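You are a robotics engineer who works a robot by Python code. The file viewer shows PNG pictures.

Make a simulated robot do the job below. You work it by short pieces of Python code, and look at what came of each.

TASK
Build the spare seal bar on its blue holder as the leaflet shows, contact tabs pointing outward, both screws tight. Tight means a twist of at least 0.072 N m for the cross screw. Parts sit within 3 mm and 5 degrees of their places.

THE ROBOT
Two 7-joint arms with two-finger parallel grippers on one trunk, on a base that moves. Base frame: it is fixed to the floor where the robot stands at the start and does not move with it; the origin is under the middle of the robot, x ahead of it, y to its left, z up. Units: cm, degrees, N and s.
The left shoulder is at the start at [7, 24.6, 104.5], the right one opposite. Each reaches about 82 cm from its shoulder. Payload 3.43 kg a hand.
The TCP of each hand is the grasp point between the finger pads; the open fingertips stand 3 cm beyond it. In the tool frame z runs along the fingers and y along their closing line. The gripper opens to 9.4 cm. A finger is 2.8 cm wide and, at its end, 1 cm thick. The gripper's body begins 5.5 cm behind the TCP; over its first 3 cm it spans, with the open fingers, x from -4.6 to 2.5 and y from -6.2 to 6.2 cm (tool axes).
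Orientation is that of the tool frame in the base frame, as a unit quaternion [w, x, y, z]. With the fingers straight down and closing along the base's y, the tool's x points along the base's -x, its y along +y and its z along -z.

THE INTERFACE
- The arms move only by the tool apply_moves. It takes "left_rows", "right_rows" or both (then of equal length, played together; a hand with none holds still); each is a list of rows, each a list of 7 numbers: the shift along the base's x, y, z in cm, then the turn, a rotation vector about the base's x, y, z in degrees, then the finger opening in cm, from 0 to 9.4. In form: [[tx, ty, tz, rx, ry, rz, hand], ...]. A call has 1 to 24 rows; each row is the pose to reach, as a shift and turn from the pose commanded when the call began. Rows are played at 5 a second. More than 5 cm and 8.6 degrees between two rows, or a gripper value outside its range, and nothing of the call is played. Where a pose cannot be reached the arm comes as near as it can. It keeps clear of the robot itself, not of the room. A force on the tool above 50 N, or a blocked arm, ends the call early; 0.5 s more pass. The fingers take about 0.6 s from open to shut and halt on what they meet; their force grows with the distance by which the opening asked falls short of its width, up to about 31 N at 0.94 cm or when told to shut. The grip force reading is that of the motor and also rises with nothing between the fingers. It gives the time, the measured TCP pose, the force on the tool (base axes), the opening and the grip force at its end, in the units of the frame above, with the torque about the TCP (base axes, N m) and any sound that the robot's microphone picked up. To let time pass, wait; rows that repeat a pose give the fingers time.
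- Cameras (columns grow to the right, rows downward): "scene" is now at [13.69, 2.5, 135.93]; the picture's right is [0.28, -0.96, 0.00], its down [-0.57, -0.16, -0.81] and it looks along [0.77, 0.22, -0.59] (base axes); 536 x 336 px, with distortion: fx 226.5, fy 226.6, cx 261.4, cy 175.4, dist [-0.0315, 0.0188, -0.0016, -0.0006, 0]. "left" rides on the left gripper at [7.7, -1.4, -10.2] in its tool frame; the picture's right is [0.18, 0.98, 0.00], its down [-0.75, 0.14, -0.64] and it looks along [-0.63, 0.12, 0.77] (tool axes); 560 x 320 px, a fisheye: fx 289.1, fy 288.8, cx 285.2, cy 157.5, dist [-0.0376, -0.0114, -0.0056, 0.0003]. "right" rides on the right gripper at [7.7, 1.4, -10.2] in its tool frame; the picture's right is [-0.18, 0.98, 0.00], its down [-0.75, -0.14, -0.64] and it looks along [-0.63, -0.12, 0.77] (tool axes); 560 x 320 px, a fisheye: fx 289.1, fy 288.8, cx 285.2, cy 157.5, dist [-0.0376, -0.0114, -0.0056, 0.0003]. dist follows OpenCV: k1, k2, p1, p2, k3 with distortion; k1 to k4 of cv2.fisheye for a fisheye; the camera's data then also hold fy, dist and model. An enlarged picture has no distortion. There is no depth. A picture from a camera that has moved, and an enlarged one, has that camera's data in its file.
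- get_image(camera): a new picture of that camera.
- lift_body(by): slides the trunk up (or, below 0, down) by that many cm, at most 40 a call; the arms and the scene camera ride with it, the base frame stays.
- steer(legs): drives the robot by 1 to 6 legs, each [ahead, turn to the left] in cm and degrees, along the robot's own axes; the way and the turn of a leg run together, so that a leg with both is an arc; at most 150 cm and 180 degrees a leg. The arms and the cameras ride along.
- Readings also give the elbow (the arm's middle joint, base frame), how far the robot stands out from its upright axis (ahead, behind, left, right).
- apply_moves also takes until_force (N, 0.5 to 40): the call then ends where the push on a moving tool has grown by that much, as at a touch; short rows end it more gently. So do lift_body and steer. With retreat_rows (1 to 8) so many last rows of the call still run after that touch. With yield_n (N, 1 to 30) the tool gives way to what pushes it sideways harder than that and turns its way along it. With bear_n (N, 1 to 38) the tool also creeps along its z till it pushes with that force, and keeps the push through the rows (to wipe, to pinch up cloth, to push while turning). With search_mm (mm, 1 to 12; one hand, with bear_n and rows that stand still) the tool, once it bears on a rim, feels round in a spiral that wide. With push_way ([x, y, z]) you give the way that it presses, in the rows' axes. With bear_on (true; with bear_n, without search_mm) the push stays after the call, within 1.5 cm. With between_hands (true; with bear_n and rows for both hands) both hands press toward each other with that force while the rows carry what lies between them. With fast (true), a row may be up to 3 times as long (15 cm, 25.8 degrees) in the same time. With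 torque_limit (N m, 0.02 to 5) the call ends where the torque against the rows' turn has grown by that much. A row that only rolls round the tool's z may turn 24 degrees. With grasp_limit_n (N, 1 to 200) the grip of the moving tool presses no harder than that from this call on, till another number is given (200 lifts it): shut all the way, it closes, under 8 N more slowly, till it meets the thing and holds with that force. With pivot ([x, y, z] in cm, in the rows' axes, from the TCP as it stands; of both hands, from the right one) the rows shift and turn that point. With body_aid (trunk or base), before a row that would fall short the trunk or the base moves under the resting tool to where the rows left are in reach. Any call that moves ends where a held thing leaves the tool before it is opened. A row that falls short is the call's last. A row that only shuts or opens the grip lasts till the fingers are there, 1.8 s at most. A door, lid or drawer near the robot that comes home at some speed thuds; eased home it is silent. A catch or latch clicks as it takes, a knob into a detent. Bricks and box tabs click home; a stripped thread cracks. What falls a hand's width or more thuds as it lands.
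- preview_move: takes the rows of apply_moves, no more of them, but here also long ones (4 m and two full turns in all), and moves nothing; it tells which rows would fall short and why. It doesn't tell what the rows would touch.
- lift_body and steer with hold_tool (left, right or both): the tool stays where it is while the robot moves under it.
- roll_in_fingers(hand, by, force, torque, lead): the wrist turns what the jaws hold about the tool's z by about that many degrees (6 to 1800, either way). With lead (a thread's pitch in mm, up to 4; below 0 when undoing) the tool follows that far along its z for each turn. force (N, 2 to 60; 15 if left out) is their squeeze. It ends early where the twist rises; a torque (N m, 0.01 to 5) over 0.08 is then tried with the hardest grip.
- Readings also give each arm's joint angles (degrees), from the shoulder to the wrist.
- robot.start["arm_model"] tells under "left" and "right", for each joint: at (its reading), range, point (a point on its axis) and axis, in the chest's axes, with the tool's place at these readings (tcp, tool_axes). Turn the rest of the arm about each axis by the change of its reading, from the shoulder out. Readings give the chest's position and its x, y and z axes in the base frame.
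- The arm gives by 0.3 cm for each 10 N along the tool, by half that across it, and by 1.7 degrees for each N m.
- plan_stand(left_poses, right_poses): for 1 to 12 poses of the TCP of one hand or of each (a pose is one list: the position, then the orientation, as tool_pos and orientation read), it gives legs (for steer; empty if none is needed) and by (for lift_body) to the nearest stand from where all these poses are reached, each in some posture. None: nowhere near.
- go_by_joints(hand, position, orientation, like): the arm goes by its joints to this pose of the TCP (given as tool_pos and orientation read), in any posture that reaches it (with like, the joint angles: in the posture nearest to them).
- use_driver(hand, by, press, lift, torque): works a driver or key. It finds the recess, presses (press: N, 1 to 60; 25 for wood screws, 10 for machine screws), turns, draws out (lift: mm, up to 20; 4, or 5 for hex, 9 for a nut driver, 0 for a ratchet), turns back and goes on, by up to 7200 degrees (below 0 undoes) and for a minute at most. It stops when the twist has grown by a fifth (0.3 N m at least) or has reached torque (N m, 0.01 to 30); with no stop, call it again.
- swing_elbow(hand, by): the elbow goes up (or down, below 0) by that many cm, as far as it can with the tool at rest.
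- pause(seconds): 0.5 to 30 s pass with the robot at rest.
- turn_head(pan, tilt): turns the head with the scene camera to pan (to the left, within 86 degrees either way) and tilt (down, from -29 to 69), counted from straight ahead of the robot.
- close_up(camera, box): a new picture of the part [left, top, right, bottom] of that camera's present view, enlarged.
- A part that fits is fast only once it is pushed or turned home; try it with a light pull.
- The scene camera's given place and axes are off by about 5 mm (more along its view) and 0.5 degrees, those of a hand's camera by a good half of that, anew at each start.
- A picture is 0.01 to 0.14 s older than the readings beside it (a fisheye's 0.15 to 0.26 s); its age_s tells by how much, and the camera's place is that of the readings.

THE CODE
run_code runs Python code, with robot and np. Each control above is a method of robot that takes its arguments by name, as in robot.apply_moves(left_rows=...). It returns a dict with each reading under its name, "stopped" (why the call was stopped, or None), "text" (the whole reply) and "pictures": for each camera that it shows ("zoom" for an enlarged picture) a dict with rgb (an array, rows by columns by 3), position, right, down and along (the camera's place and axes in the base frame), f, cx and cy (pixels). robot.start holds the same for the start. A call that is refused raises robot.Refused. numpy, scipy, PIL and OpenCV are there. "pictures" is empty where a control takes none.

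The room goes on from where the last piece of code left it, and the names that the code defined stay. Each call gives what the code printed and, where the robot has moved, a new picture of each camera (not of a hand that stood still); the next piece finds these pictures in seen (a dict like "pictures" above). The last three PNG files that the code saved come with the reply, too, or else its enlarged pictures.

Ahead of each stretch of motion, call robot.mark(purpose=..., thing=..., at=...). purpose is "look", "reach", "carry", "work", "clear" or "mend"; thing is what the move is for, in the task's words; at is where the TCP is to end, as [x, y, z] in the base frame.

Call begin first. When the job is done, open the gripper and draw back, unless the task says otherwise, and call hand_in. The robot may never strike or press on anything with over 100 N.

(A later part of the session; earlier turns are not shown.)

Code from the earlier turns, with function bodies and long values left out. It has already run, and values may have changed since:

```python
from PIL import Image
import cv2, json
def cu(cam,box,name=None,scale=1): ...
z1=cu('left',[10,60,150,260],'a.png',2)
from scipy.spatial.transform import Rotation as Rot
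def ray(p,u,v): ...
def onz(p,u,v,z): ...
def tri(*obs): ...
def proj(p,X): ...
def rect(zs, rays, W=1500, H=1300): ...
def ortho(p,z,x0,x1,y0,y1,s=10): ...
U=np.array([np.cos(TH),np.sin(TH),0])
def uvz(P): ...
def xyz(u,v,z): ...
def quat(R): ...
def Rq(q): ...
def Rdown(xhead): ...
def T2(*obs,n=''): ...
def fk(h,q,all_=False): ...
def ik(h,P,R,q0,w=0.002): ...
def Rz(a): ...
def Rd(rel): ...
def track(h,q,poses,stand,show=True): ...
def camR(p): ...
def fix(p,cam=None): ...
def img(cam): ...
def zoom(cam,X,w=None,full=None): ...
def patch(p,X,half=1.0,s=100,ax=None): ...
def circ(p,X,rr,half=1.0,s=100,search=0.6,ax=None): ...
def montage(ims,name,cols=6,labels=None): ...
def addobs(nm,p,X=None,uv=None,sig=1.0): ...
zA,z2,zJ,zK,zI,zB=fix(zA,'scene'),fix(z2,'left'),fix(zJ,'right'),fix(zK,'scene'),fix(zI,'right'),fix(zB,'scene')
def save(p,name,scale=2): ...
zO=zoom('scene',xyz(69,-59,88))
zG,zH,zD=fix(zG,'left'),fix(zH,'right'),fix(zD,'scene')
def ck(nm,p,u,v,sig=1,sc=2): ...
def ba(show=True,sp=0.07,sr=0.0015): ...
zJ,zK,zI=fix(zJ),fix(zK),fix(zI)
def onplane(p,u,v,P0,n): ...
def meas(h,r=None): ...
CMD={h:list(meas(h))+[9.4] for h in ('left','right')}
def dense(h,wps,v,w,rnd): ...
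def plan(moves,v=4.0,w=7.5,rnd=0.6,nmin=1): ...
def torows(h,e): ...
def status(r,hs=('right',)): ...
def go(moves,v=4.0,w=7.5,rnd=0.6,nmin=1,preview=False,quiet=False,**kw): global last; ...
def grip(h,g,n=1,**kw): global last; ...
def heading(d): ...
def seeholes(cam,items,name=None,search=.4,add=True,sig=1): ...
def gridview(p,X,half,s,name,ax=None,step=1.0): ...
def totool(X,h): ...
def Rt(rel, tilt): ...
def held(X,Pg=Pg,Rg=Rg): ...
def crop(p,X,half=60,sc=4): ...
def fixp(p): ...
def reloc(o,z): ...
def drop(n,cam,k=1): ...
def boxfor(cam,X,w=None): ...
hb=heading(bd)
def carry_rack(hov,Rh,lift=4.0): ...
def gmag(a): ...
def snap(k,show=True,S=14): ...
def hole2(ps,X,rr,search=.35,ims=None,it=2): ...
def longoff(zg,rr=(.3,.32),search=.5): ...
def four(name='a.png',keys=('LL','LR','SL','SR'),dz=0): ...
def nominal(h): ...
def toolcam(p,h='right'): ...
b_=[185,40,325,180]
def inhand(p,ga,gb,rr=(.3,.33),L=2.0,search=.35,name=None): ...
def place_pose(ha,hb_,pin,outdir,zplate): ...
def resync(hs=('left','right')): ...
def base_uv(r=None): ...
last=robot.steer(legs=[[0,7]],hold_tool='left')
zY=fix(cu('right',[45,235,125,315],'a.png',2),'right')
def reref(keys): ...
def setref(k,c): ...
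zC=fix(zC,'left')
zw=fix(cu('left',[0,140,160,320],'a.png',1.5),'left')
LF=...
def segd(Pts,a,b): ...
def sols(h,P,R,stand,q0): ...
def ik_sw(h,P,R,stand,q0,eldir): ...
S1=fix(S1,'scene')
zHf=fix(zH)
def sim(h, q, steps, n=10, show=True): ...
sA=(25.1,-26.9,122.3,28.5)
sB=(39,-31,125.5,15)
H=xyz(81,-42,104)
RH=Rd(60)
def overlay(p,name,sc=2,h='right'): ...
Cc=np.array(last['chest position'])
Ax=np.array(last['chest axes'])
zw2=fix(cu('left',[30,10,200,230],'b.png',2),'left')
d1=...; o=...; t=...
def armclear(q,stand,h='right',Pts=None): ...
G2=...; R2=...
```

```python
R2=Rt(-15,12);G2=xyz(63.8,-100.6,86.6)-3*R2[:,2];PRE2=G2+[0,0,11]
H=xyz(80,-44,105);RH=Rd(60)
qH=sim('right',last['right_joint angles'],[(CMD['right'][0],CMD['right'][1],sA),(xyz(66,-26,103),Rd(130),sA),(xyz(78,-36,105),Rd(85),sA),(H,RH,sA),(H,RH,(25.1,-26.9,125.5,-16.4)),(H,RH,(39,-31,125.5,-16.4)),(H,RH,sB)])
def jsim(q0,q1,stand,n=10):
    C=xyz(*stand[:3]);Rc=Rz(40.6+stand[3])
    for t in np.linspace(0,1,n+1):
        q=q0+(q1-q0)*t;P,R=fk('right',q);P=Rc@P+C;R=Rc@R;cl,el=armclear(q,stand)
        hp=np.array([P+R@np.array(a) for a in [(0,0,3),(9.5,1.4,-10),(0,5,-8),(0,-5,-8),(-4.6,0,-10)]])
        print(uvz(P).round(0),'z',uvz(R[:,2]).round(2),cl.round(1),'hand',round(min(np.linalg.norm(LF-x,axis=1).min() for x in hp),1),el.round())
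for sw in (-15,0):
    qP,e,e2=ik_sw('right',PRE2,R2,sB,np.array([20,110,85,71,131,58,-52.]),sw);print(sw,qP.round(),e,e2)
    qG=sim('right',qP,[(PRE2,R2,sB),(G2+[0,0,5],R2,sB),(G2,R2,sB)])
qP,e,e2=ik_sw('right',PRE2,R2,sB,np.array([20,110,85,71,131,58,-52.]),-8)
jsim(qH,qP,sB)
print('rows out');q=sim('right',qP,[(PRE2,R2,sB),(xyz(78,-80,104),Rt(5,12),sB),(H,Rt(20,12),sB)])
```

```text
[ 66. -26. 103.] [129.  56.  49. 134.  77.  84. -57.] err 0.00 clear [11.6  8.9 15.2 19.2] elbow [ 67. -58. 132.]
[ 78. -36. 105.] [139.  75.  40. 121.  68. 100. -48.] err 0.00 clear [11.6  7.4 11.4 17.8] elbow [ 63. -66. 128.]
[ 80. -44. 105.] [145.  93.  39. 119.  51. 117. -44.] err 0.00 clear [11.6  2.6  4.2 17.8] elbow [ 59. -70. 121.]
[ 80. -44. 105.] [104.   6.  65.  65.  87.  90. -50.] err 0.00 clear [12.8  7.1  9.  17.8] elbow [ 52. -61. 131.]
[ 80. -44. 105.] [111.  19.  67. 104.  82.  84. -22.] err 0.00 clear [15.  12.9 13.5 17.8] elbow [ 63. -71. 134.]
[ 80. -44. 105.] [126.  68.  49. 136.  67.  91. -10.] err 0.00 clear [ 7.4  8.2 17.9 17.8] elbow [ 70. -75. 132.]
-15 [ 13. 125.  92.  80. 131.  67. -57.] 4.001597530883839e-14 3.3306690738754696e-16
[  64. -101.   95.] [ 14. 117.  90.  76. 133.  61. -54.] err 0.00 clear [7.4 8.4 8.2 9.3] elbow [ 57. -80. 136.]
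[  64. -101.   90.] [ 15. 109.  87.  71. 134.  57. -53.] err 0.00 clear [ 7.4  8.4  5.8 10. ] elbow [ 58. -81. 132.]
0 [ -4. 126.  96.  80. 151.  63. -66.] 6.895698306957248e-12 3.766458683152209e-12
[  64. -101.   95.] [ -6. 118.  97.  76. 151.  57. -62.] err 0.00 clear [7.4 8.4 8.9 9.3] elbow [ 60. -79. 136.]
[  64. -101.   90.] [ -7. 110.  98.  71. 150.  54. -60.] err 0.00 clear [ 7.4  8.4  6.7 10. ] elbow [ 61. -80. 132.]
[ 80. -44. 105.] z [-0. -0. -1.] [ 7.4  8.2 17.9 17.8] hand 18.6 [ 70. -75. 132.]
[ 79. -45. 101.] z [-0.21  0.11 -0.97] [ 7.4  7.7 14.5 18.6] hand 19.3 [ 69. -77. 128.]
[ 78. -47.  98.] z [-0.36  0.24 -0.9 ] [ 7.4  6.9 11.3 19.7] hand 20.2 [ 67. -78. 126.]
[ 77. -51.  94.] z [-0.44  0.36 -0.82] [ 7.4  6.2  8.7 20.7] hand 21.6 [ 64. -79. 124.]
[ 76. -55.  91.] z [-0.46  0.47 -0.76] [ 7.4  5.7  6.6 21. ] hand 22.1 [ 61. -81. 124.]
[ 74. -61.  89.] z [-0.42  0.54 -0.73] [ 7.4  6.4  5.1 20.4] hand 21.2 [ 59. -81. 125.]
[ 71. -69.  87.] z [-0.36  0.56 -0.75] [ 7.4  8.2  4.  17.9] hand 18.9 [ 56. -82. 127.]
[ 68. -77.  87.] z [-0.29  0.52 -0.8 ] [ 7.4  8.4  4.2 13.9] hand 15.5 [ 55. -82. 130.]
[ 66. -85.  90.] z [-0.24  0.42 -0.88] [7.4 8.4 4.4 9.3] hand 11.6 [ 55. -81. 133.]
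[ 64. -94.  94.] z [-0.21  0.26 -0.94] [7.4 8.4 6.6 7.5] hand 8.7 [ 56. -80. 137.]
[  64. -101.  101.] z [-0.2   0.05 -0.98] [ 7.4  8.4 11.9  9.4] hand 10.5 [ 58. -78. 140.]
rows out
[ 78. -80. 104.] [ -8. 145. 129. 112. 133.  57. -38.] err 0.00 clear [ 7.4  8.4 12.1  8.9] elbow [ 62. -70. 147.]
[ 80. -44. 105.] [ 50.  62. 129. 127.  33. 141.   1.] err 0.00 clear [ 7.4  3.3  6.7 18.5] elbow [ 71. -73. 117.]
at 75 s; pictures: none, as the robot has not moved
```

```python
H=xyz(80,-37,105);RH=Rd(70)
qH=sim('right',last['right_joint angles'],[(CMD['right'][0],CMD['right'][1],sA),(xyz(66,-26,103),Rd(130),sA),(H,RH,sA),(H,RH,(25.1,-26.9,125.5,-16.4)),(H,RH,(39,-31,125.5,-16.4)),(H,RH,sB)],n=6)
for sw in (-45,-30,-15):
    q,e,e2=ik_sw('right',H,RH,sB,qH,sw);print('swing at H',sw,q.round(),round(e2,2),armclear(q,sB))
    q=sim('right',q,[(H,RH,sB),(xyz(82,-70,104),Rt(20,6),sB),(xyz(70,-96,102),R2,sB),(PRE2,R2,sB),(G2,R2,sB),(PRE2,R2,sB),(xyz(80,-72,103),Rt(5,12),sB),(H,Rt(20,12),sB)],n=6)
```

```text
[ 66. -26. 103.] [129.  56.  50. 134.  76.  85. -57.] err 0.00 clear [11.6  8.8 15.1 19.2] elbow [ 67. -58. 132.]
[ 80. -37. 105.] [138.  76.  41. 117.  68. 100. -36.] err 0.00 clear [11.6  7.3 11.2 18. ] elbow [ 63. -66. 128.]
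[ 80. -37. 105.] [103.  -4.  65.  59.  88.  91. -57.] err 0.00 clear [13.8  9.9 12.9 20.2] elbow [ 53. -56. 131.]
[ 80. -37. 105.] [110.   7.  69.  98.  84.  83. -27.] err 0.00 clear [15.  12.4 13.8 20.2] elbow [ 65. -65. 134.]
[ 80. -37. 105.] [121.  51.  55. 130.  75.  84.  -8.] err 0.00 clear [ 7.4  8.3 19.2 20.2] elbow [ 75. -69. 134.]
swing at H -45 [143.  34.  33. 130.  99.  60.  -7.] 0.0 (array([ 7.367,  8.367, 22.933, 20.18 ]), array([ 72.415, -63.062, 143.774]))
[ 82. -70. 104.] [170.  30. -37. 122. 133.  47. -32.] err 0.00 clear [ 7.4  8.4 21.6 18.3] elbow [ 63. -67. 149.]
[ 70. -96. 102.] [170.  48. -74.  87. 149.  62. -56.] err 0.00 clear [ 7.4  8.4 15.1 11.4] elbow [ 62. -75. 142.]
[  64. -101.  101.] [170.  54. -84.  80. 157.  62. -69.] err 0.00 clear [ 7.4  8.4 12.2  9.4] elbow [ 61. -76. 140.]
[  64. -101.   90.] [167.  70. -78.  71. 155.  53. -62.] err 0.00 clear [7.4 8.4 6.9 9.3] elbow [ 62. -80. 132.]
[  64. -101.  101.] [170.  54. -84.  80. 157.  62. -69.] err 0.00 clear [7.4 8.4 7.7 9.3] elbow [ 61. -76. 140.]
[ 80. -72. 103.] [157.  20. -41. 119. 159.  47. -41.] err 0.00 clear [ 7.4  8.4 12.4  8.5] elbow [ 67. -61. 149.]
[ 80. -37. 105.] [154.  -3.  14. 121. 164.  52.  -3.] err 0.00 clear [ 7.4  8.4 23.6 19.7] elbow [ 66. -47. 150.]
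swing at H -30 [151.  22.  25. 130. 118.  48. -13.] 0.0 (array([ 7.367,  8.367, 23.184, 20.18 ]), array([ 69.844, -58.177, 148.003]))
[ 82. -70. 104.] [170.  30. -37. 122. 133.  47. -32.] err 0.00 clear [ 7.4  8.4 21.7 18.3] elbow [ 63. -67. 149.]
[ 70. -96. 102.] [170.  48. -74.  87. 149.  62. -56.] err 0.00 clear [ 7.4  8.4 15.1 11.4] elbow [ 62. -75. 142.]
[  64. -101.  101.] [170.  54. -84.  80. 157.  62. -69.] err 0.00 clear [ 7.4  8.4 12.2  9.4] elbow [ 61. -76. 140.]
[  64. -101.   90.] [167.  70. -78.  71. 155.  53. -62.] err 0.00 clear [7.4 8.4 6.9 9.3] elbow [ 62. -80. 132.]
[  64. -101.  101.] [170.  54. -84.  80. 157.  62. -69.] err 0.00 clear [7.4 8.4 7.7 9.3] elbow [ 61. -76. 140.]
[ 80. -72. 103.] [157.  20. -41. 119. 159.  47. -41.] err 0.00 clear [ 7.4  8.4 12.4  8.5] elbow [ 67. -61. 149.]
[ 80. -37. 105.] [154.  -3.  14. 121. 164.  52.  -3.] err 0.00 clear [ 7.4  8.4 23.6 19.7] elbow [ 66. -47. 150.]
swing at H -15 [156.   9.  19. 130. 142.  38. -26.] 0.0 (array([ 7.367,  8.367, 23.289, 20.18 ]), array([ 66.757, -52.541, 150.661]))
[ 82. -70. 104.] [167.  27. -37. 122. 141.  45. -37.] err 0.00 clear [ 7.4  8.4 21.7 18.3] elbow [ 64. -65. 149.]
[ 70. -96. 102.] [170.  48. -74.  87. 149.  62. -56.] err 0.00 clear [ 7.4  8.4 15.1 11.4] elbow [ 62. -75. 142.]
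[  64. -101.  101.] [170.  54. -84.  80. 157.  62. -69.] err 0.00 clear [ 7.4  8.4 12.2  9.4] elbow [ 61. -76. 140.]
[  64. -101.   90.] [167.  70. -78.  71. 155.  53. -62.] err 0.00 clear [7.4 8.4 6.9 9.3] elbow [ 62. -80. 132.]
[  64. -101.  101.] [170.  54. -84.  80. 157.  62. -69.] err 0.00 clear [7.4 8.4 7.7 9.3] elbow [ 61. -76. 140.]
[ 80. -72. 103.] [157.  20. -41. 119. 159.  47. -41.] err 0.00 clear [ 7.4  8.4 12.4  8.5] elbow [ 67. -61. 149.]
[ 80. -37. 105.] [154.  -3.  14. 121. 164.  52.  -3.] err 0.00 clear [ 7.4  8.4 23.6 19.7] elbow [ 66. -47. 150.]
at 75 s; pictures: none, as the robot has not moved
```

```python
pz=fix(cu('scene',[150,0,440,180]),'scene');zDf=fix(zD)
o,d1=ray(zDf,0,172/2);_,d2=ray(zDf,540/2,82/2);n=np.cross(d1,d2)
print([uvz(onplane(pz,u/2,v/2,o,n)).round(1) for u,v in [(165,5),(660,128)]])
Lup=xyz(44,22,126)
mv={'right':[(xyz(66,-26,103),Rd(130),2.4),(H,RH,2.0)],'left':[(Lup,None)]}
go(mv,preview=True)
```

```text
[array([ 67.2,  22.3, 121.8]), array([ 75.9,  -5.1, 121.2])]
19 rows: every row is in reach
at 75 s; pictures: scene, 346_zoom.png
```

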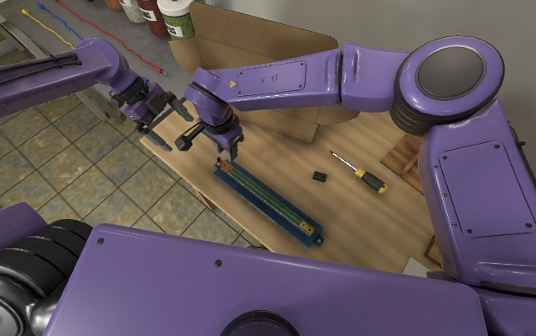

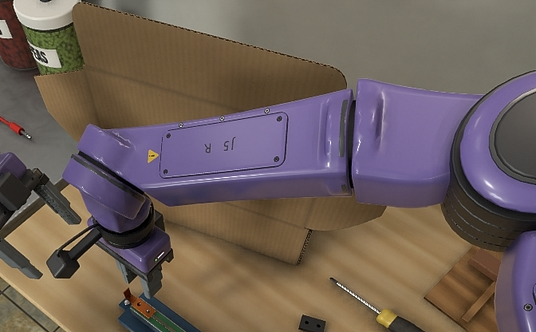

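```python
robot.mark(purpose='reach',thing='second contact tab behind the leaflet',at=list(PRE2))
last=robot.lift_body(by=3.1);resync();print(last['stopped'],last['chest position'],last['trunk travel left (down, up)'])
r=go({'right':[(xyz(66,-26,104),Rd(130),2.4),(H,RH,2.0)],'left':[(xyz(44,22,129.5),None)]})
def legs_to(u,v,hd,back=False):
    (u0,v0),h0=base_uv();a=np.degrees(np.arctan2(v-v0,u-u0));d=float(np.hypot(u-u0,v-v0))
    if back: a=(a+360)%360-180;d=-d
    return [[0,float(a-h0)],[d,0],[0,float(hd-a)]]
L=legs_to(39,-31,15);print(L)
if not r['stopped']:
    last=robot.steer(legs=L,hold_tool='right');status(last,['right']);resync();print(base_uv(),uvz(CMD['left'][0]))
```

```text
None [36.62, -3.82, 125.17] [-83.4, 0.6]
t80.0 right uvz [ 79.99  -37.135 105.05 ] err [-0.01  -0.135  0.05 ] rot [-0.087  0.332 -0.077] F [ 0.7 -0.6 -0.4] gap 2.04 gf 0.0 q [137.  76.  36. 117.  68.  95. -34.] elb [ 64. -66. 130.] chz 125.28
t80.0 left uvz [ 44.039  22.154 129.5  ] err [0.039 0.154 0.   ] rot [-0. -0.  0.] F [-0.   0.1 -0.1] gap 9.38 gf 0.1 q [ 156.   76.   49.  100.    8. -132.  -26.] elb [ 12.  25. 133.] chz 125.28
left joints allow a turn about the tool's z of: [160.0, -200.0] | right joints allow a turn about the tool's z of: [200.0, -140.0]
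[[0, -44.934163206253444], [14.49206679531943, 0], [0, 31.43416320625344]]
t94.9 right uvz [ 79.944 -37.003 104.96 ] err [-0.056 -0.003 -0.04 ] rot [-0.058  0.222  0.082] F [-0.2 -0.7 -0.2] gap 2.04 gf 0.0 q [126.  50.  51. 131.  78.  81.  -7.] elb [ 75. -68. 136.] chz 125.4
(array([ 39.1, -30.4]), 15.1) [ 68.781  12.498 129.57 ]
at 95 s; pictures: scene, right, left
```

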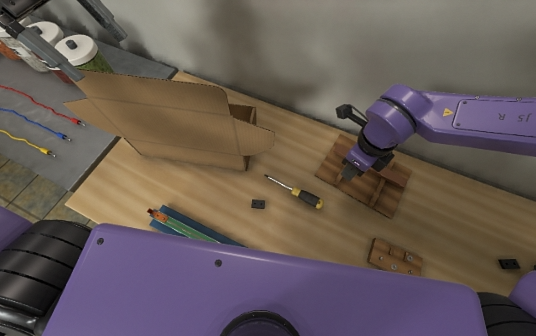

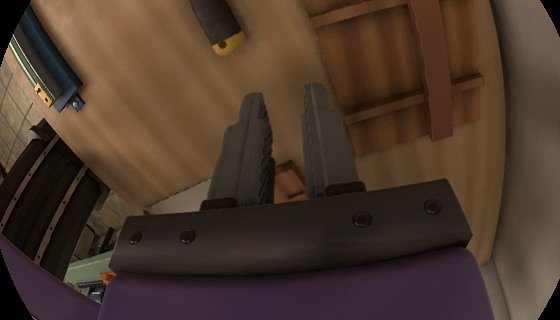

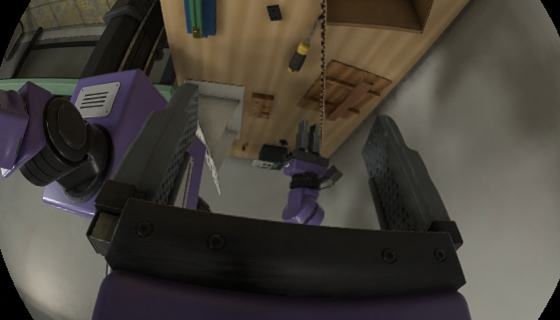

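```python
zL1=fix(cu('left',[195,110,305,220],'a.png',2),'left')
zS1=zoom('scene',xyz(68.5,-58.5,88));save(zS1,'b.png')
zS2=zoom('scene',xyz(80.4,-87.5,86.5));save(zS2,'c.png')
```

```text
at 95 s; pictures: a.png, b.png, c.png
```

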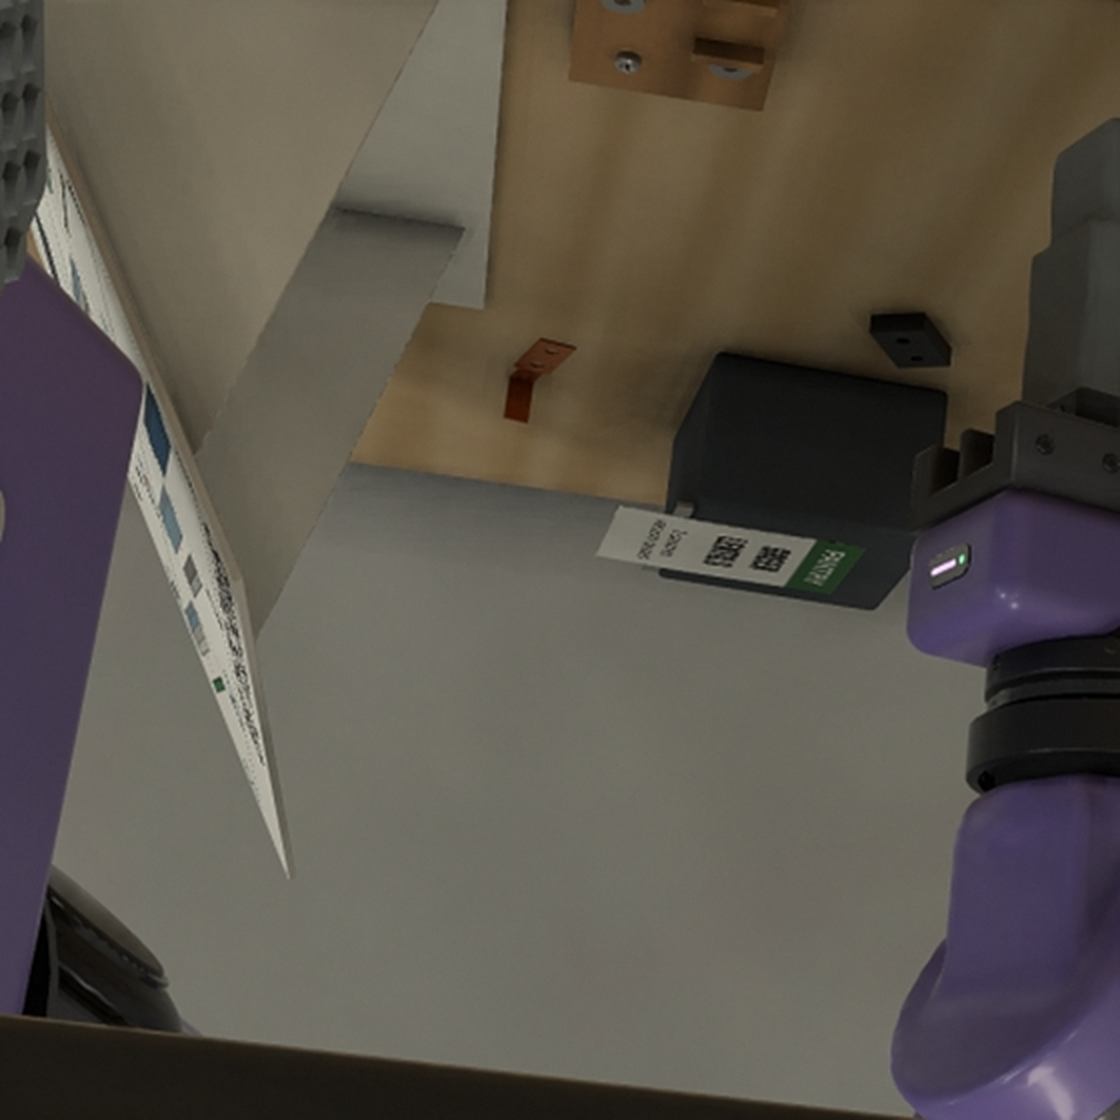

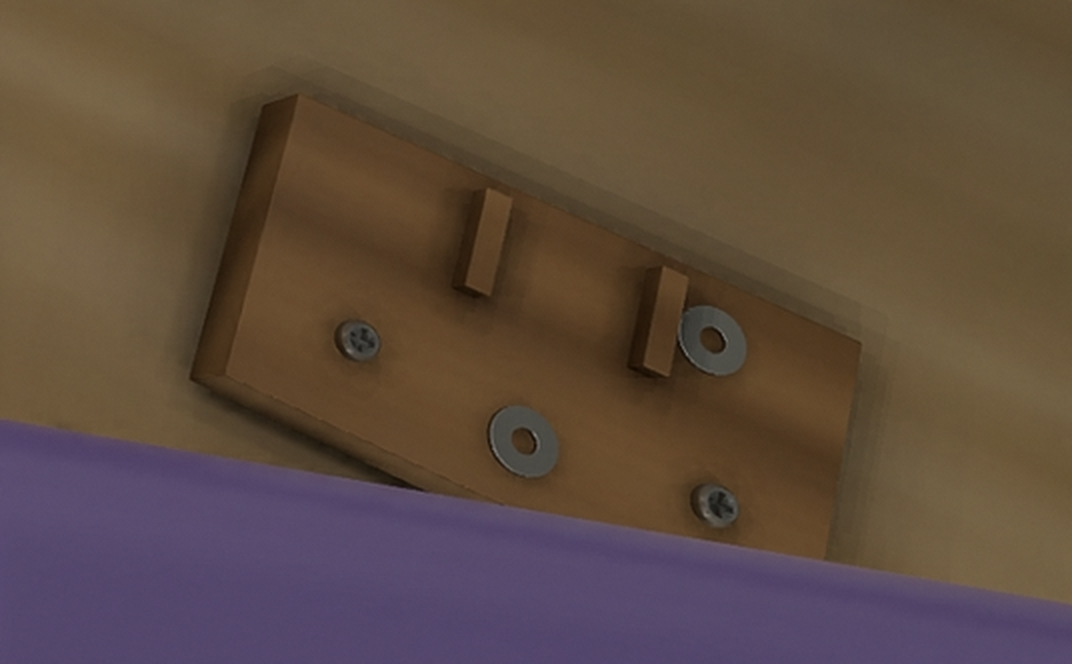

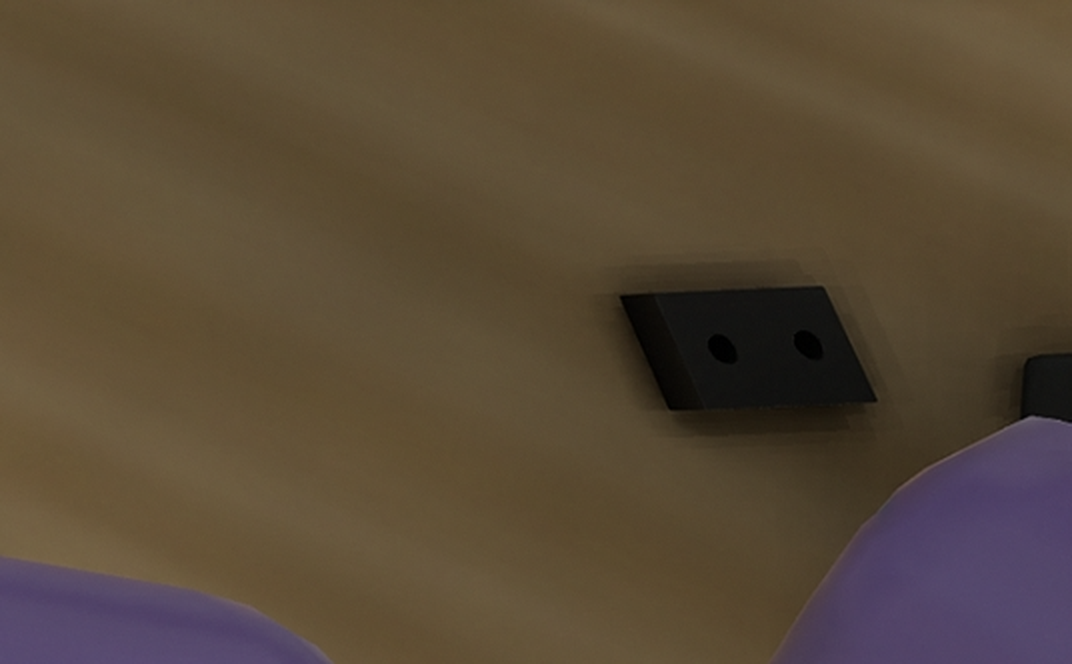

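```python
z1f=fix(z1,'left')
T2((zL1,289,878),(z1f,218,1037),n='leaflet TR');T2((zL1,243,578),(z1f,682,812),n='leaflet TL')
T2((zL1,619,507),(zY,636,577),(zC,246,704),n='label');T2((zL1,597,555),(zY,560,617),(zC,131,746),n='label2');T2((zL1,876,608),(zC,418,897),n='printer top far')
t2a=T2((zL1,552,350),(zY,656,339),(zC,265,509),n='tab2a');t2u=T2((zL1,517,419),(zY,549,415),n='tab2 top');print(heading(t2u-t2a))
ck('w1',zS1,524,441);ck('w2',zS1,713,340);ck('wbA',zS1,298,95,2);ck('wbB',zS1,226,374,2);ck('wbC',zS1,861,343,2)
ck('s1',zS1,362,340);ck('s1',zO,333,301);ck('s1',zB,421,378);ck('s1',zI,686,662)
ck('s2',zS1,720,506);ck('s2',zB,708,296);ck('s2',zI,529,619);ck('s2',zY,1013,65);ck('s2',zL1,627,65)
ck('k2a',zS2,722,349);ck('k2a',zI,267,810);ck('k2a',zL1,904,341);ck('k2b',zS2,808,345);ck('k2b',zI,248,821);ck('k2b',zL1,913,358)
ba(['w1','w2','s1','s2','k2a','k2b','wbA','wbB','wbC'])
last=robot.swing_elbow(hand='right',by=11);status(last)
sB=(*base_uv()[0],last['chest position'][2],base_uv()[1])
q=sim('right',last['right_joint angles'],[(H,RH,sB),(xyz(81,-70,104),Rt(20,6),sB),(xyz(70,-96,102),R2,sB),(PRE2,R2,sB),(G2,R2,sB)],n=6)
```

```text
leaflet TR [102.189 -30.674 112.88 ] uvz [ 57.628 -89.792 112.88 ] [0.034, 0.034]
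leaflet TL [ 76.058   1.201 112.745] uvz [ 58.53  -48.585 112.745] [0.062, 0.062]
label [113.819 -26.785  93.664] uvz [ 68.988 -94.407  93.664] [0.192, 0.167, 0.032]
label2 [118.238 -32.941  93.615] uvz [  68.338 -101.957   93.615] [0.164, 0.124, 0.057]
printer top far [130.62  -26.373  93.523] uvz [  82.013 -105.028   93.523] [0.039, 0.039]
tab2a [111.5   -30.243  86.254] uvz [ 64.978 -95.524  86.254] [0.112, 0.103, 0.024]
tab2 top [113.785 -34.8    88.026] uvz [  63.747 -100.471   88.026] [0.11, 0.11]
-103.97306712063946
scene [ 0.11  -0.002  0.688] [ 0.236  0.096 -0.142] +- [0.121 0.113 0.1  ] [0.132 0.165 0.176]
left [ 0.104  0.178 -0.049] [-0.125 -0.078  0.125] +- [0.123 0.111 0.135] [0.121 0.144 0.16 ]
right [-0.142 -0.235 -0.189] [ 0.054 -0.039  0.003] +- [0.112 0.109 0.101] [0.08  0.11  0.143]
rms 0.42759733487361706 [('k2b', 'left', np.float64(1.5)), ('wbB', 'right', np.float64(1.3)), ('hpR', 'right', np.float64(1.2)), ('s1', 'right', np.float64(1.2))]
k2a [ 80.061 -86.825  86.675] +- [0.256 0.191 0.276]
k2b [ 80.913 -88.519  86.746] +- [0.27  0.199 0.282]
s1 [ 66.863 -54.682  88.192] +- [0.101 0.084 0.182]
s2 [ 66.708 -62.66   88.23 ] +- [0.116 0.1   0.184]
w1 [ 66.263 -58.515  87.995] +- [0.096 0.086 0.176]
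w2 [ 70.207 -61.985  88.028] +- [0.119 0.095 0.191]
wbA [ 71.797 -52.242  87.792] +- [0.135 0.091 0.222]
wbB [ 64.88  -52.115  87.809] +- [0.126 0.094 0.215]
wbC [ 71.626 -65.209  87.856] +- [0.174 0.117 0.24 ]
t96.2 right uvz [ 79.941 -36.961 104.91 ] err [-0.003  0.042 -0.05 ] rot [0. 0. 0.] F [-0.3  0.3 -0.2] gap 2.04 gf 0.0 q [149.  27.  27. 131. 110.  52. -10.] elb [ 71. -60. 147.] chz 125.49
[ 81. -70. 104.] [170.  28. -39. 123. 137.  45. -35.] err 0.00 clear [ 7.3  8.3 21.4 17.9] elbow [ 63. -65. 149.]
[ 70. -96. 102.] [170.  48. -74.  86. 149.  63. -57.] err 0.00 clear [ 7.3  8.3 15.1 11.4] elbow [ 62. -74. 142.]
[  64. -101.  101.] [170.  55. -84.  78. 157.  63. -70.] err 0.00 clear [ 7.3  8.3 12.1  9.4] elbow [ 62. -76. 140.]
[  64. -101.   90.] [167.  71. -79.  69. 155.  54. -63.] err 0.00 clear [7.3 8.3 6.8 9.3] elbow [ 62. -79. 132.]
at 96 s; pictures: scene
```

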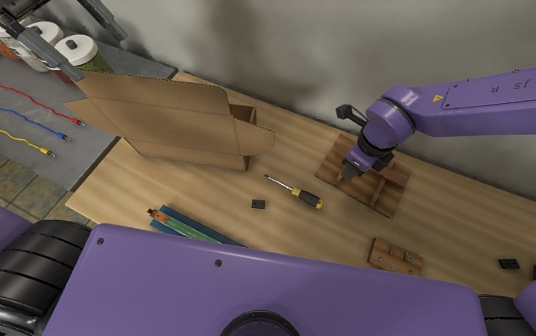

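```python
R2=Rt(-14.5,10);G2=xyz(63.8,-100.5,86.6)-3*R2[:,2];PRE2=G2+[0,0,10.5]
mv={'right':[(xyz(80,-70,104),Rt(20,5)),(xyz(69,-96,102.5),R2),(PRE2,R2,2.0,2.5)]}
go(mv,preview=True)
r=go(mv)
print(armclear(np.array(last['right_joint angles']),(*base_uv()[0],last['chest position'][2],base_uv()[1])))
zT=zoom('right',xyz(64.4,-98.3,86.3),w=100);save(zT,'a.png')
zL2=fix(cu('left',[195,110,305,220],'b.png',2),'left')
```

```text
21 rows: every row is in reach
t100.9 right uvz [  64.308 -100.715  100.08 ] err [ 0.004 -0.085  0.026] rot [ 0.143 -0.186  0.227] F [-0.4  0.5 -0.1] gap 2.04 gf 0.0 q [171.  53. -86.  81. 161.  60. -72.] elb [ 62. -76. 140.] chz 125.34
right joints allow a turn about the tool's z of: [240.0, -100.0]
(array([ 7.164,  8.164, 11.111,  8.268]), array([ 61.27 , -75.807, 140.044]))
at 101 s; pictures: scene, right, a.png, b.png
```

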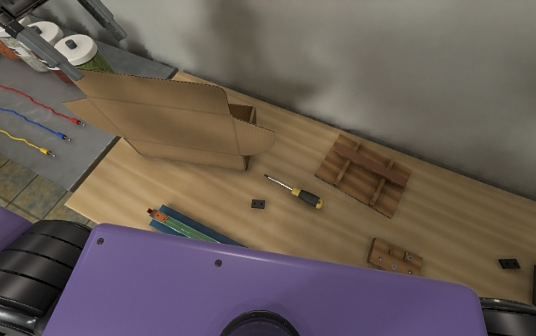

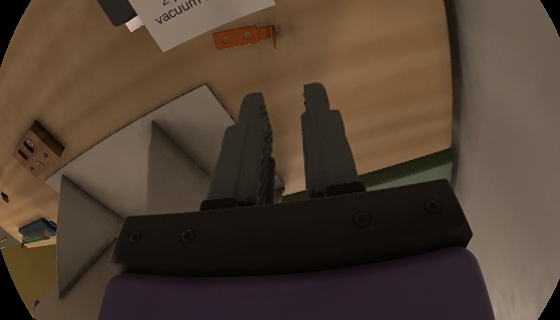

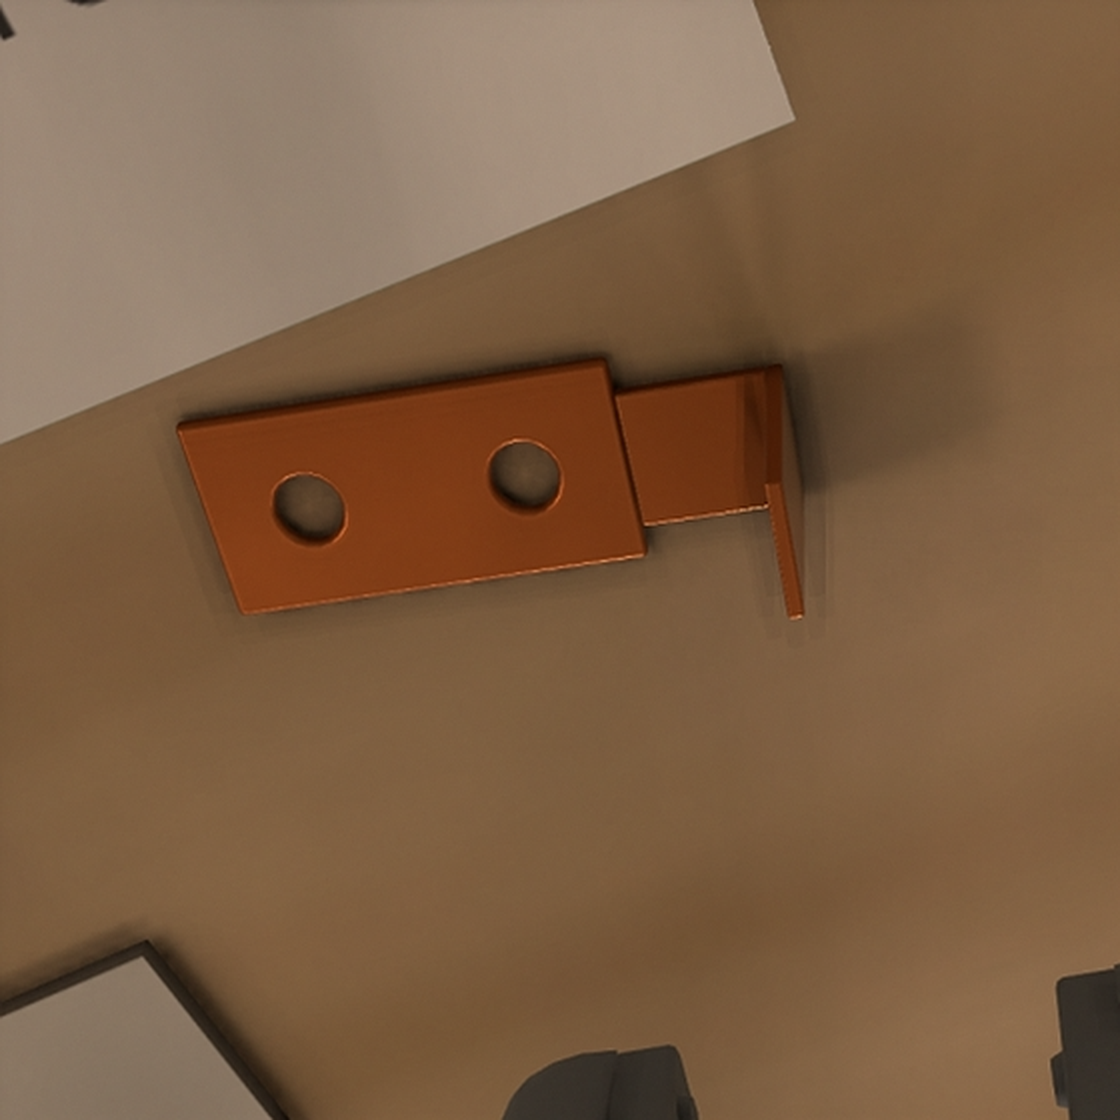

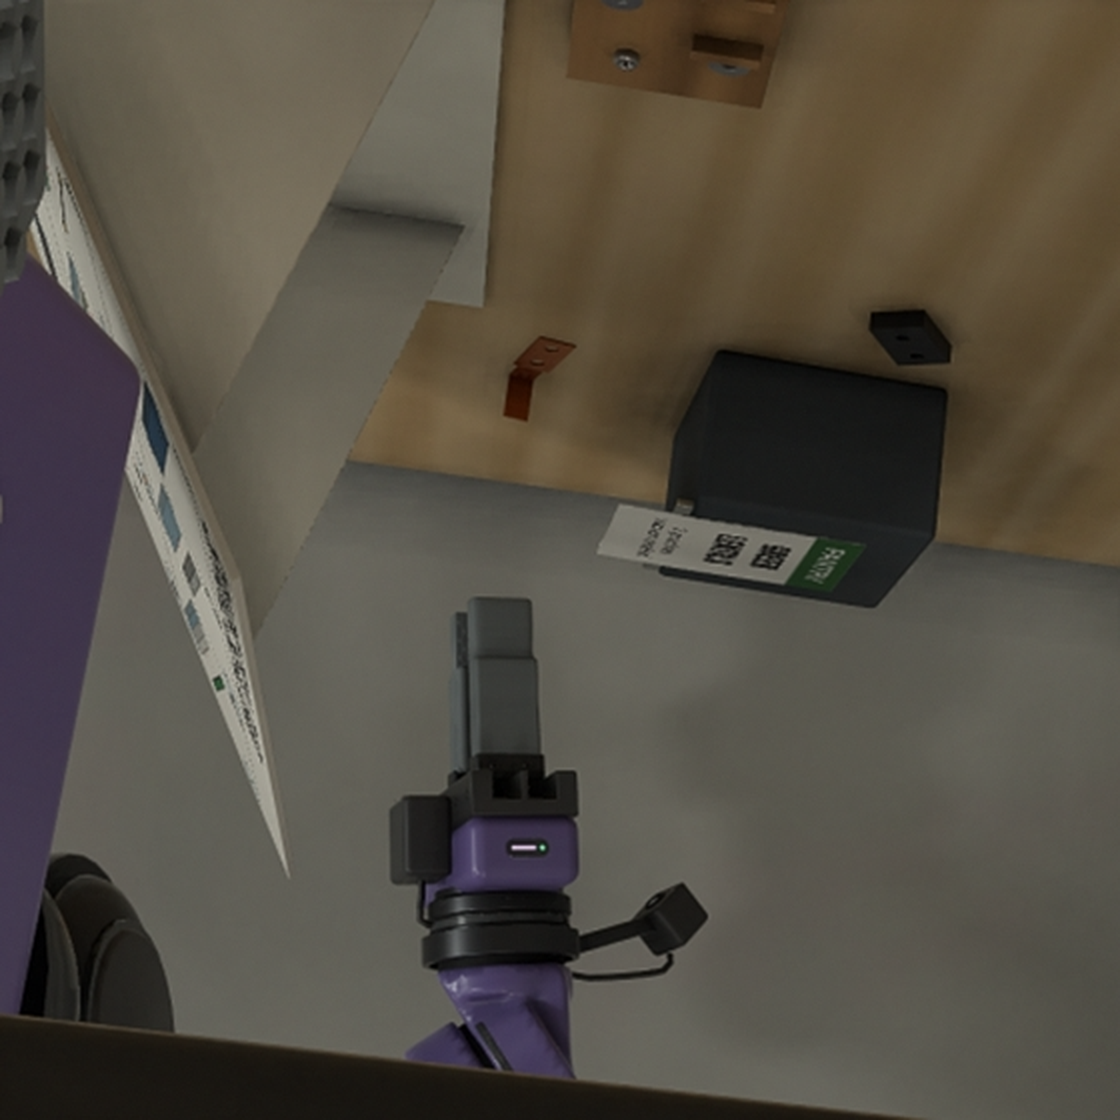

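```python
def cmdcam(p,h='right'):
    P,R,_=CMD[h];q=toolcam(p,h)
    return dict(q,position=P+R@q['position'],right=R@q['right'],down=R@q['down'],along=R@q['along'])
cc=cmdcam(zT)
def fitz(cc,a,b,L,z0):
    A=onz(cc,a[0]/2,a[1]/2,z0);B=onz(cc,b[0]/2,b[1]/2,z0);o=cc['position'];return o[2]+(z0-o[2])*L/np.linalg.norm(A-B)
zs=[fitz(cc,(178,430),(606,366),3.8,86),fitz(cc,(244,613),(646,554),3.8,86),fitz(cc,(310,509),(526,476),2.0,86)];print(zs)
z0=np.mean(zs);a=onz(cc,310/2,509/2,z0);b=onz(cc,526/2,476/2,z0);up=(onz(cc,773/2,485/2,z0+1.83)+onz(cc,797/2,618/2,z0+1.83))/2
print(uvz(a),uvz(b),uvz(up),heading(b-a),heading(onz(cc,646/2,554/2,z0)-onz(cc,244/2,613/2,z0)))
R2=Rt(heading(b-a)+90,8);G2=np.r_[up[:2],z0+.7]-3*R2[:,2]-0.1*R2[:,0];print(uvz(G2))
mv={'right':[(G2+[0,0,2.5],R2,1.4,1.6),(G2,R2,1.1,.8)]}
go(mv,preview=True)
```

```text
[np.float64(86.16758828415811), np.float64(86.00778783112509), np.float64(85.8762994910281)]
[ 64.922 -95.496  86.017] [ 64.339 -97.397  86.017] [ 63.531 -99.576  87.847] -107.04164657111325 -107.19186470597845
[ 63.835 -99.669  89.702]
11 rows: every row is in reach
at 101 s; pictures: scene
```

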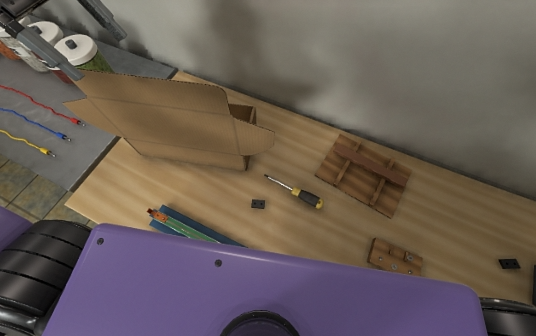

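```python
robot.mark(purpose='reach',thing='second contact tab',at=list(G2))
r=go(mv)
print(armclear(np.array(last['right_joint angles']),(*base_uv()[0],last['chest position'][2],base_uv()[1])))
if not r['stopped']: r=grip('right',0,grasp_limit_n=15)
zT=fix(cu('right',b_,'a.png',1.5),'right')
zL2=fix(cu('left',[205,125,295,215],'b.png',2),'left')
```

```text
t103.5 right uvz [ 64.094 -99.781  89.59 ] err [ 0.259 -0.112 -0.112] rot [-0.115  0.422  0.182] F [ 0.4 -0.3 -0.7] gap 1.17 gf 0.1 q [170.  67. -84.  77. 163.  47. -64.] elb [ 61. -79. 134.] chz 125.34
right joints allow a turn about the tool's z of: [230.0, -100.0]
(array([7.164, 8.164, 5.42 , 8.266]), array([ 61.204, -78.698, 133.906]))
t108.9 right uvz [ 64.11  -99.794  89.58 ] err [ 0.274 -0.125 -0.122] rot [-0.115  0.422  0.182] F [-0.2 -0.5 -0.1] gap 0.1 gf 7.5 q [170.  67. -84.  77. 163.  47. -64.] elb [ 61. -79. 134.] chz 125.34
right joints allow a turn about the tool's z of: [230.0, -100.0]
at 109 s; pictures: scene, right, a.png, b.png
```

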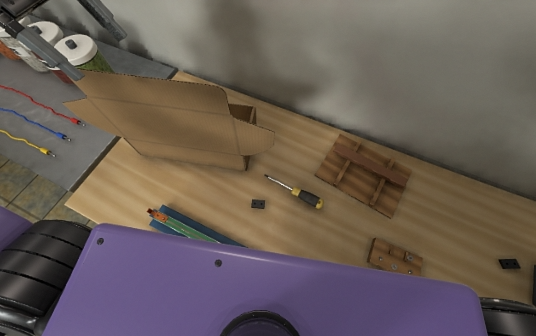

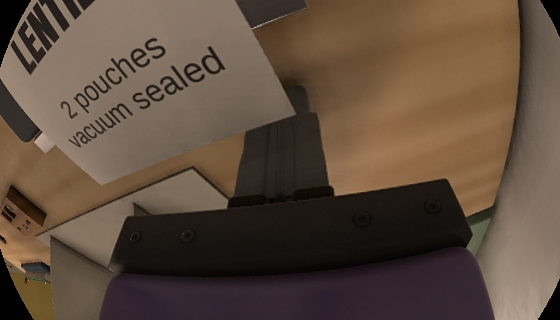

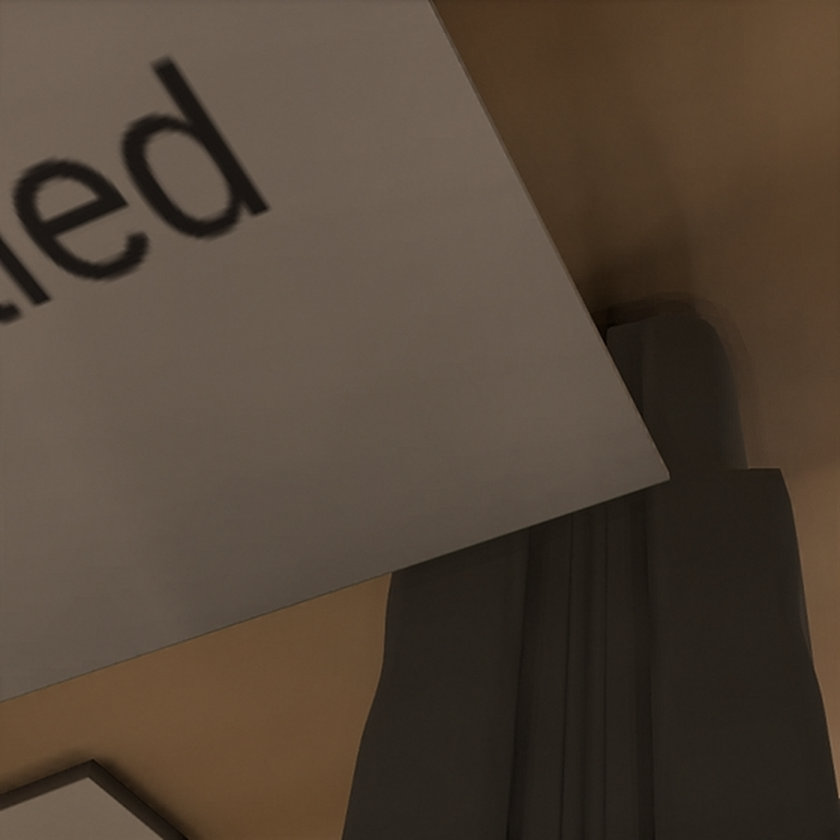

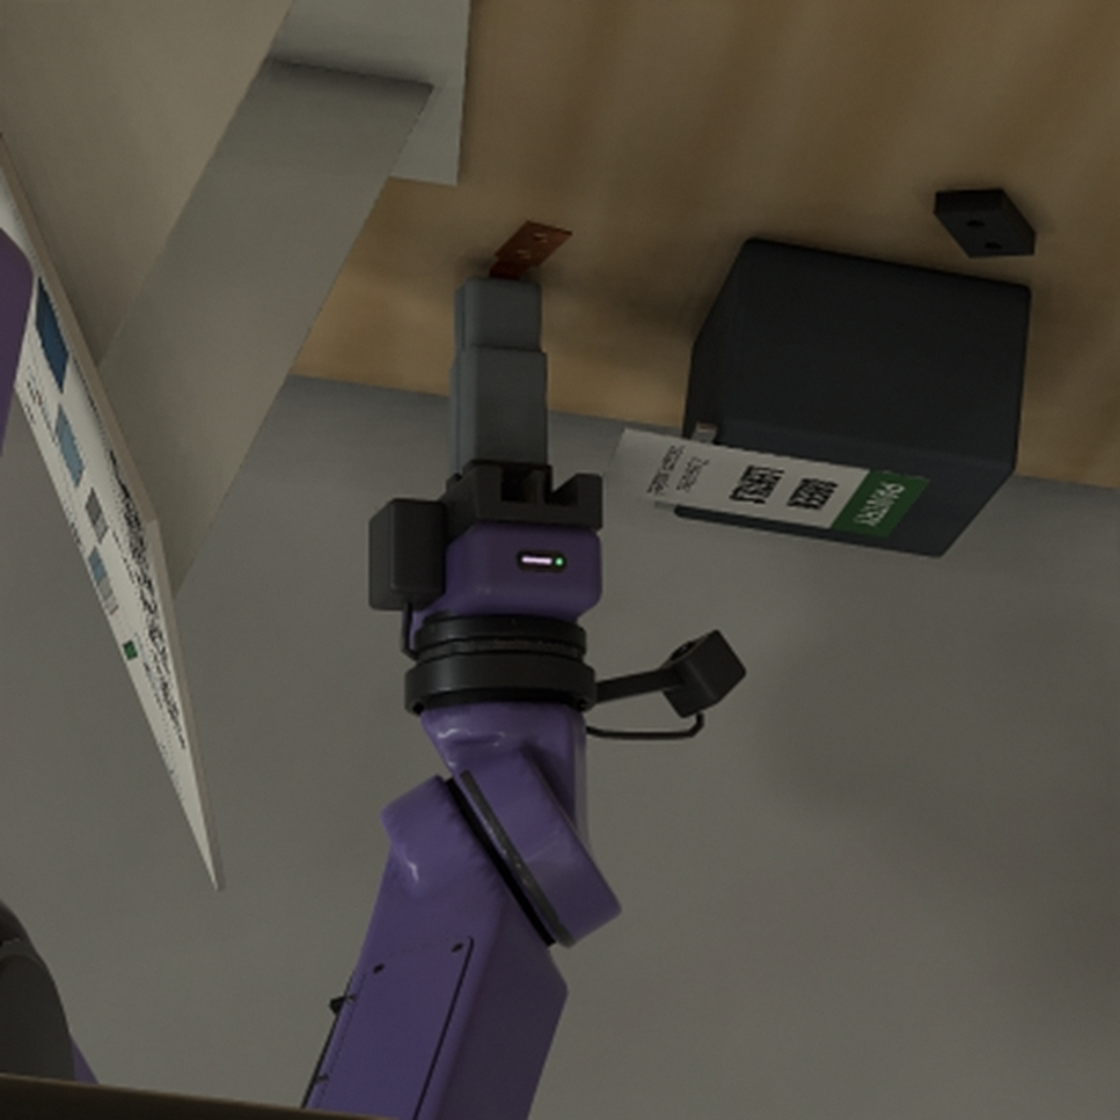

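```python
RH=Rt(hb-90,8);H=xyz(76,-37,103)
mv={'right':[(G2+[0,0,4],R2,None,1.6),(G2+[0,0,11],R2,None,3),(xyz(70,-93,102.5),R2),(xyz(78,-70,103),RH),(H,RH)]}
go(mv,preview=True)
robot.mark(purpose='carry',thing='second contact tab to the right pin',at=list(H))
r=go(mv)
zT=fix(cu('right',b_,'a.png',2),'right')
```

```text
24 rows: right hand would fall short: row 3, 4, 5, 6 (row 3: joint 1, 5 at its end (1 is at the shoulder); short by 0.9 cm and 1.0 degrees; another posture of the arm reaches the last pose; with body_aid the robot looks for a place from which the rows are in reach)
t109.8 right uvz [ 64.027 -99.737  92.16 ] err [-11.973 -62.737 -10.84 ] rot [ -0.314   0.334 -15.792] F [-1.1  0.3 -0.2] gap 0.1 gf 8.3 q [171.  63. -85.  80. 164.  48. -65.] elb [ 62. -78. 135.] chz 125.34
right hand out of reach, approached as far as the arm can: row 3 (row 3: joint 1, 5 at its end (1 is at the shoulder); short by 0.9 cm and 1.0 degrees) | right joints allow a turn about the tool's z of: [230.0, -100.0]
at 110 s; pictures: scene, right, a.png
```

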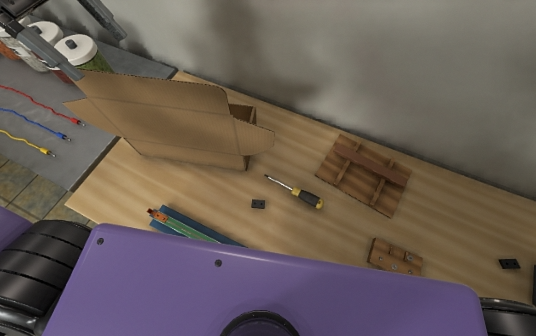

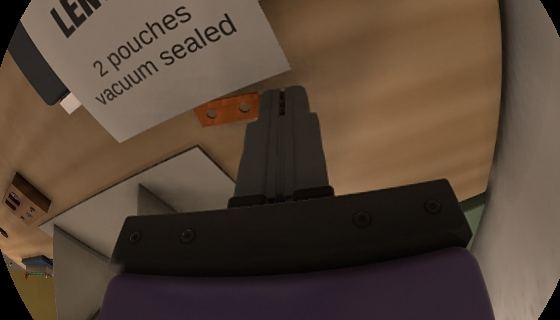

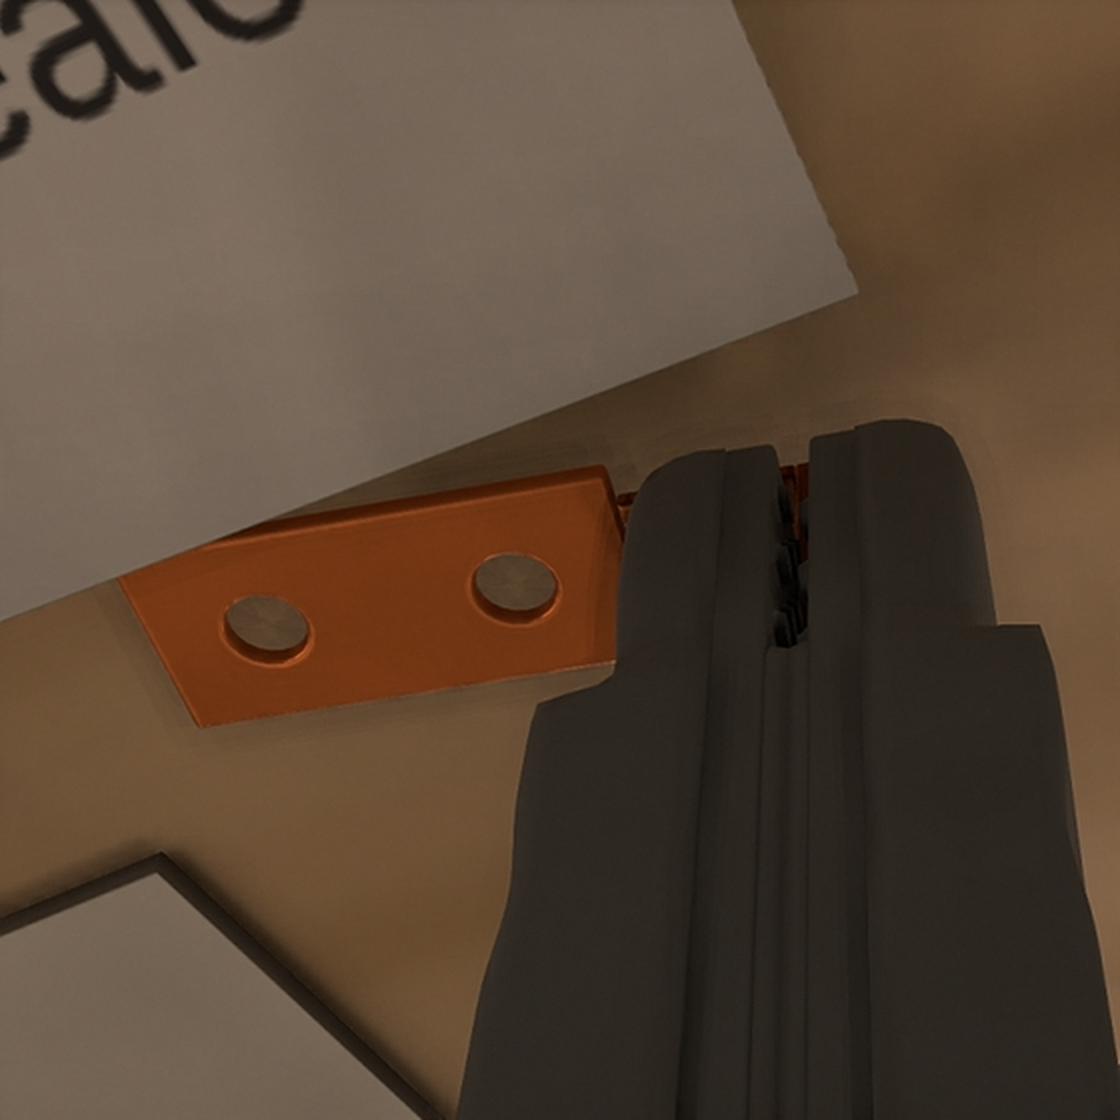

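```python
resync(['right'])
_go=go
def go(moves,check=True,**kw):
    if check and not kw.get('preview'):
        pl=plan(moves,kw.get('v',4.0),kw.get('w',7.5),kw.get('rnd',.6),kw.get('nmin',1));n=len(next(iter(pl.values())))
        idx=np.unique(np.round(np.linspace(0,n-1,min(n,24))).astype(int))
        t=robot.preview_move(**{h+'_rows':torows(h,e[idx]) for h,e in pl.items()})['text']
        if 'every row is in reach' not in t: raise RuntimeError('not moved: '+t)
    r=_go(moves,**kw)
    if r is not None and 'out of reach' in r['text']: resync(list(moves));raise RuntimeError('fell short: '+r['text'][-300:])
    return r
c=CMD['right'][0].copy();R3=Rt(-17,12)
mv={'right':[(c+xyz(.3,-.6,3),R3,None,1.6),(c+xyz(.5,-.8,8.5),R3,None,3),(xyz(70,-94,102.5),R3),(xyz(78,-70,103),RH),(H,RH)]}
go(mv,preview=True)
```

```text
23 rows: every row is in reach
at 110 s; pictures: scene
```

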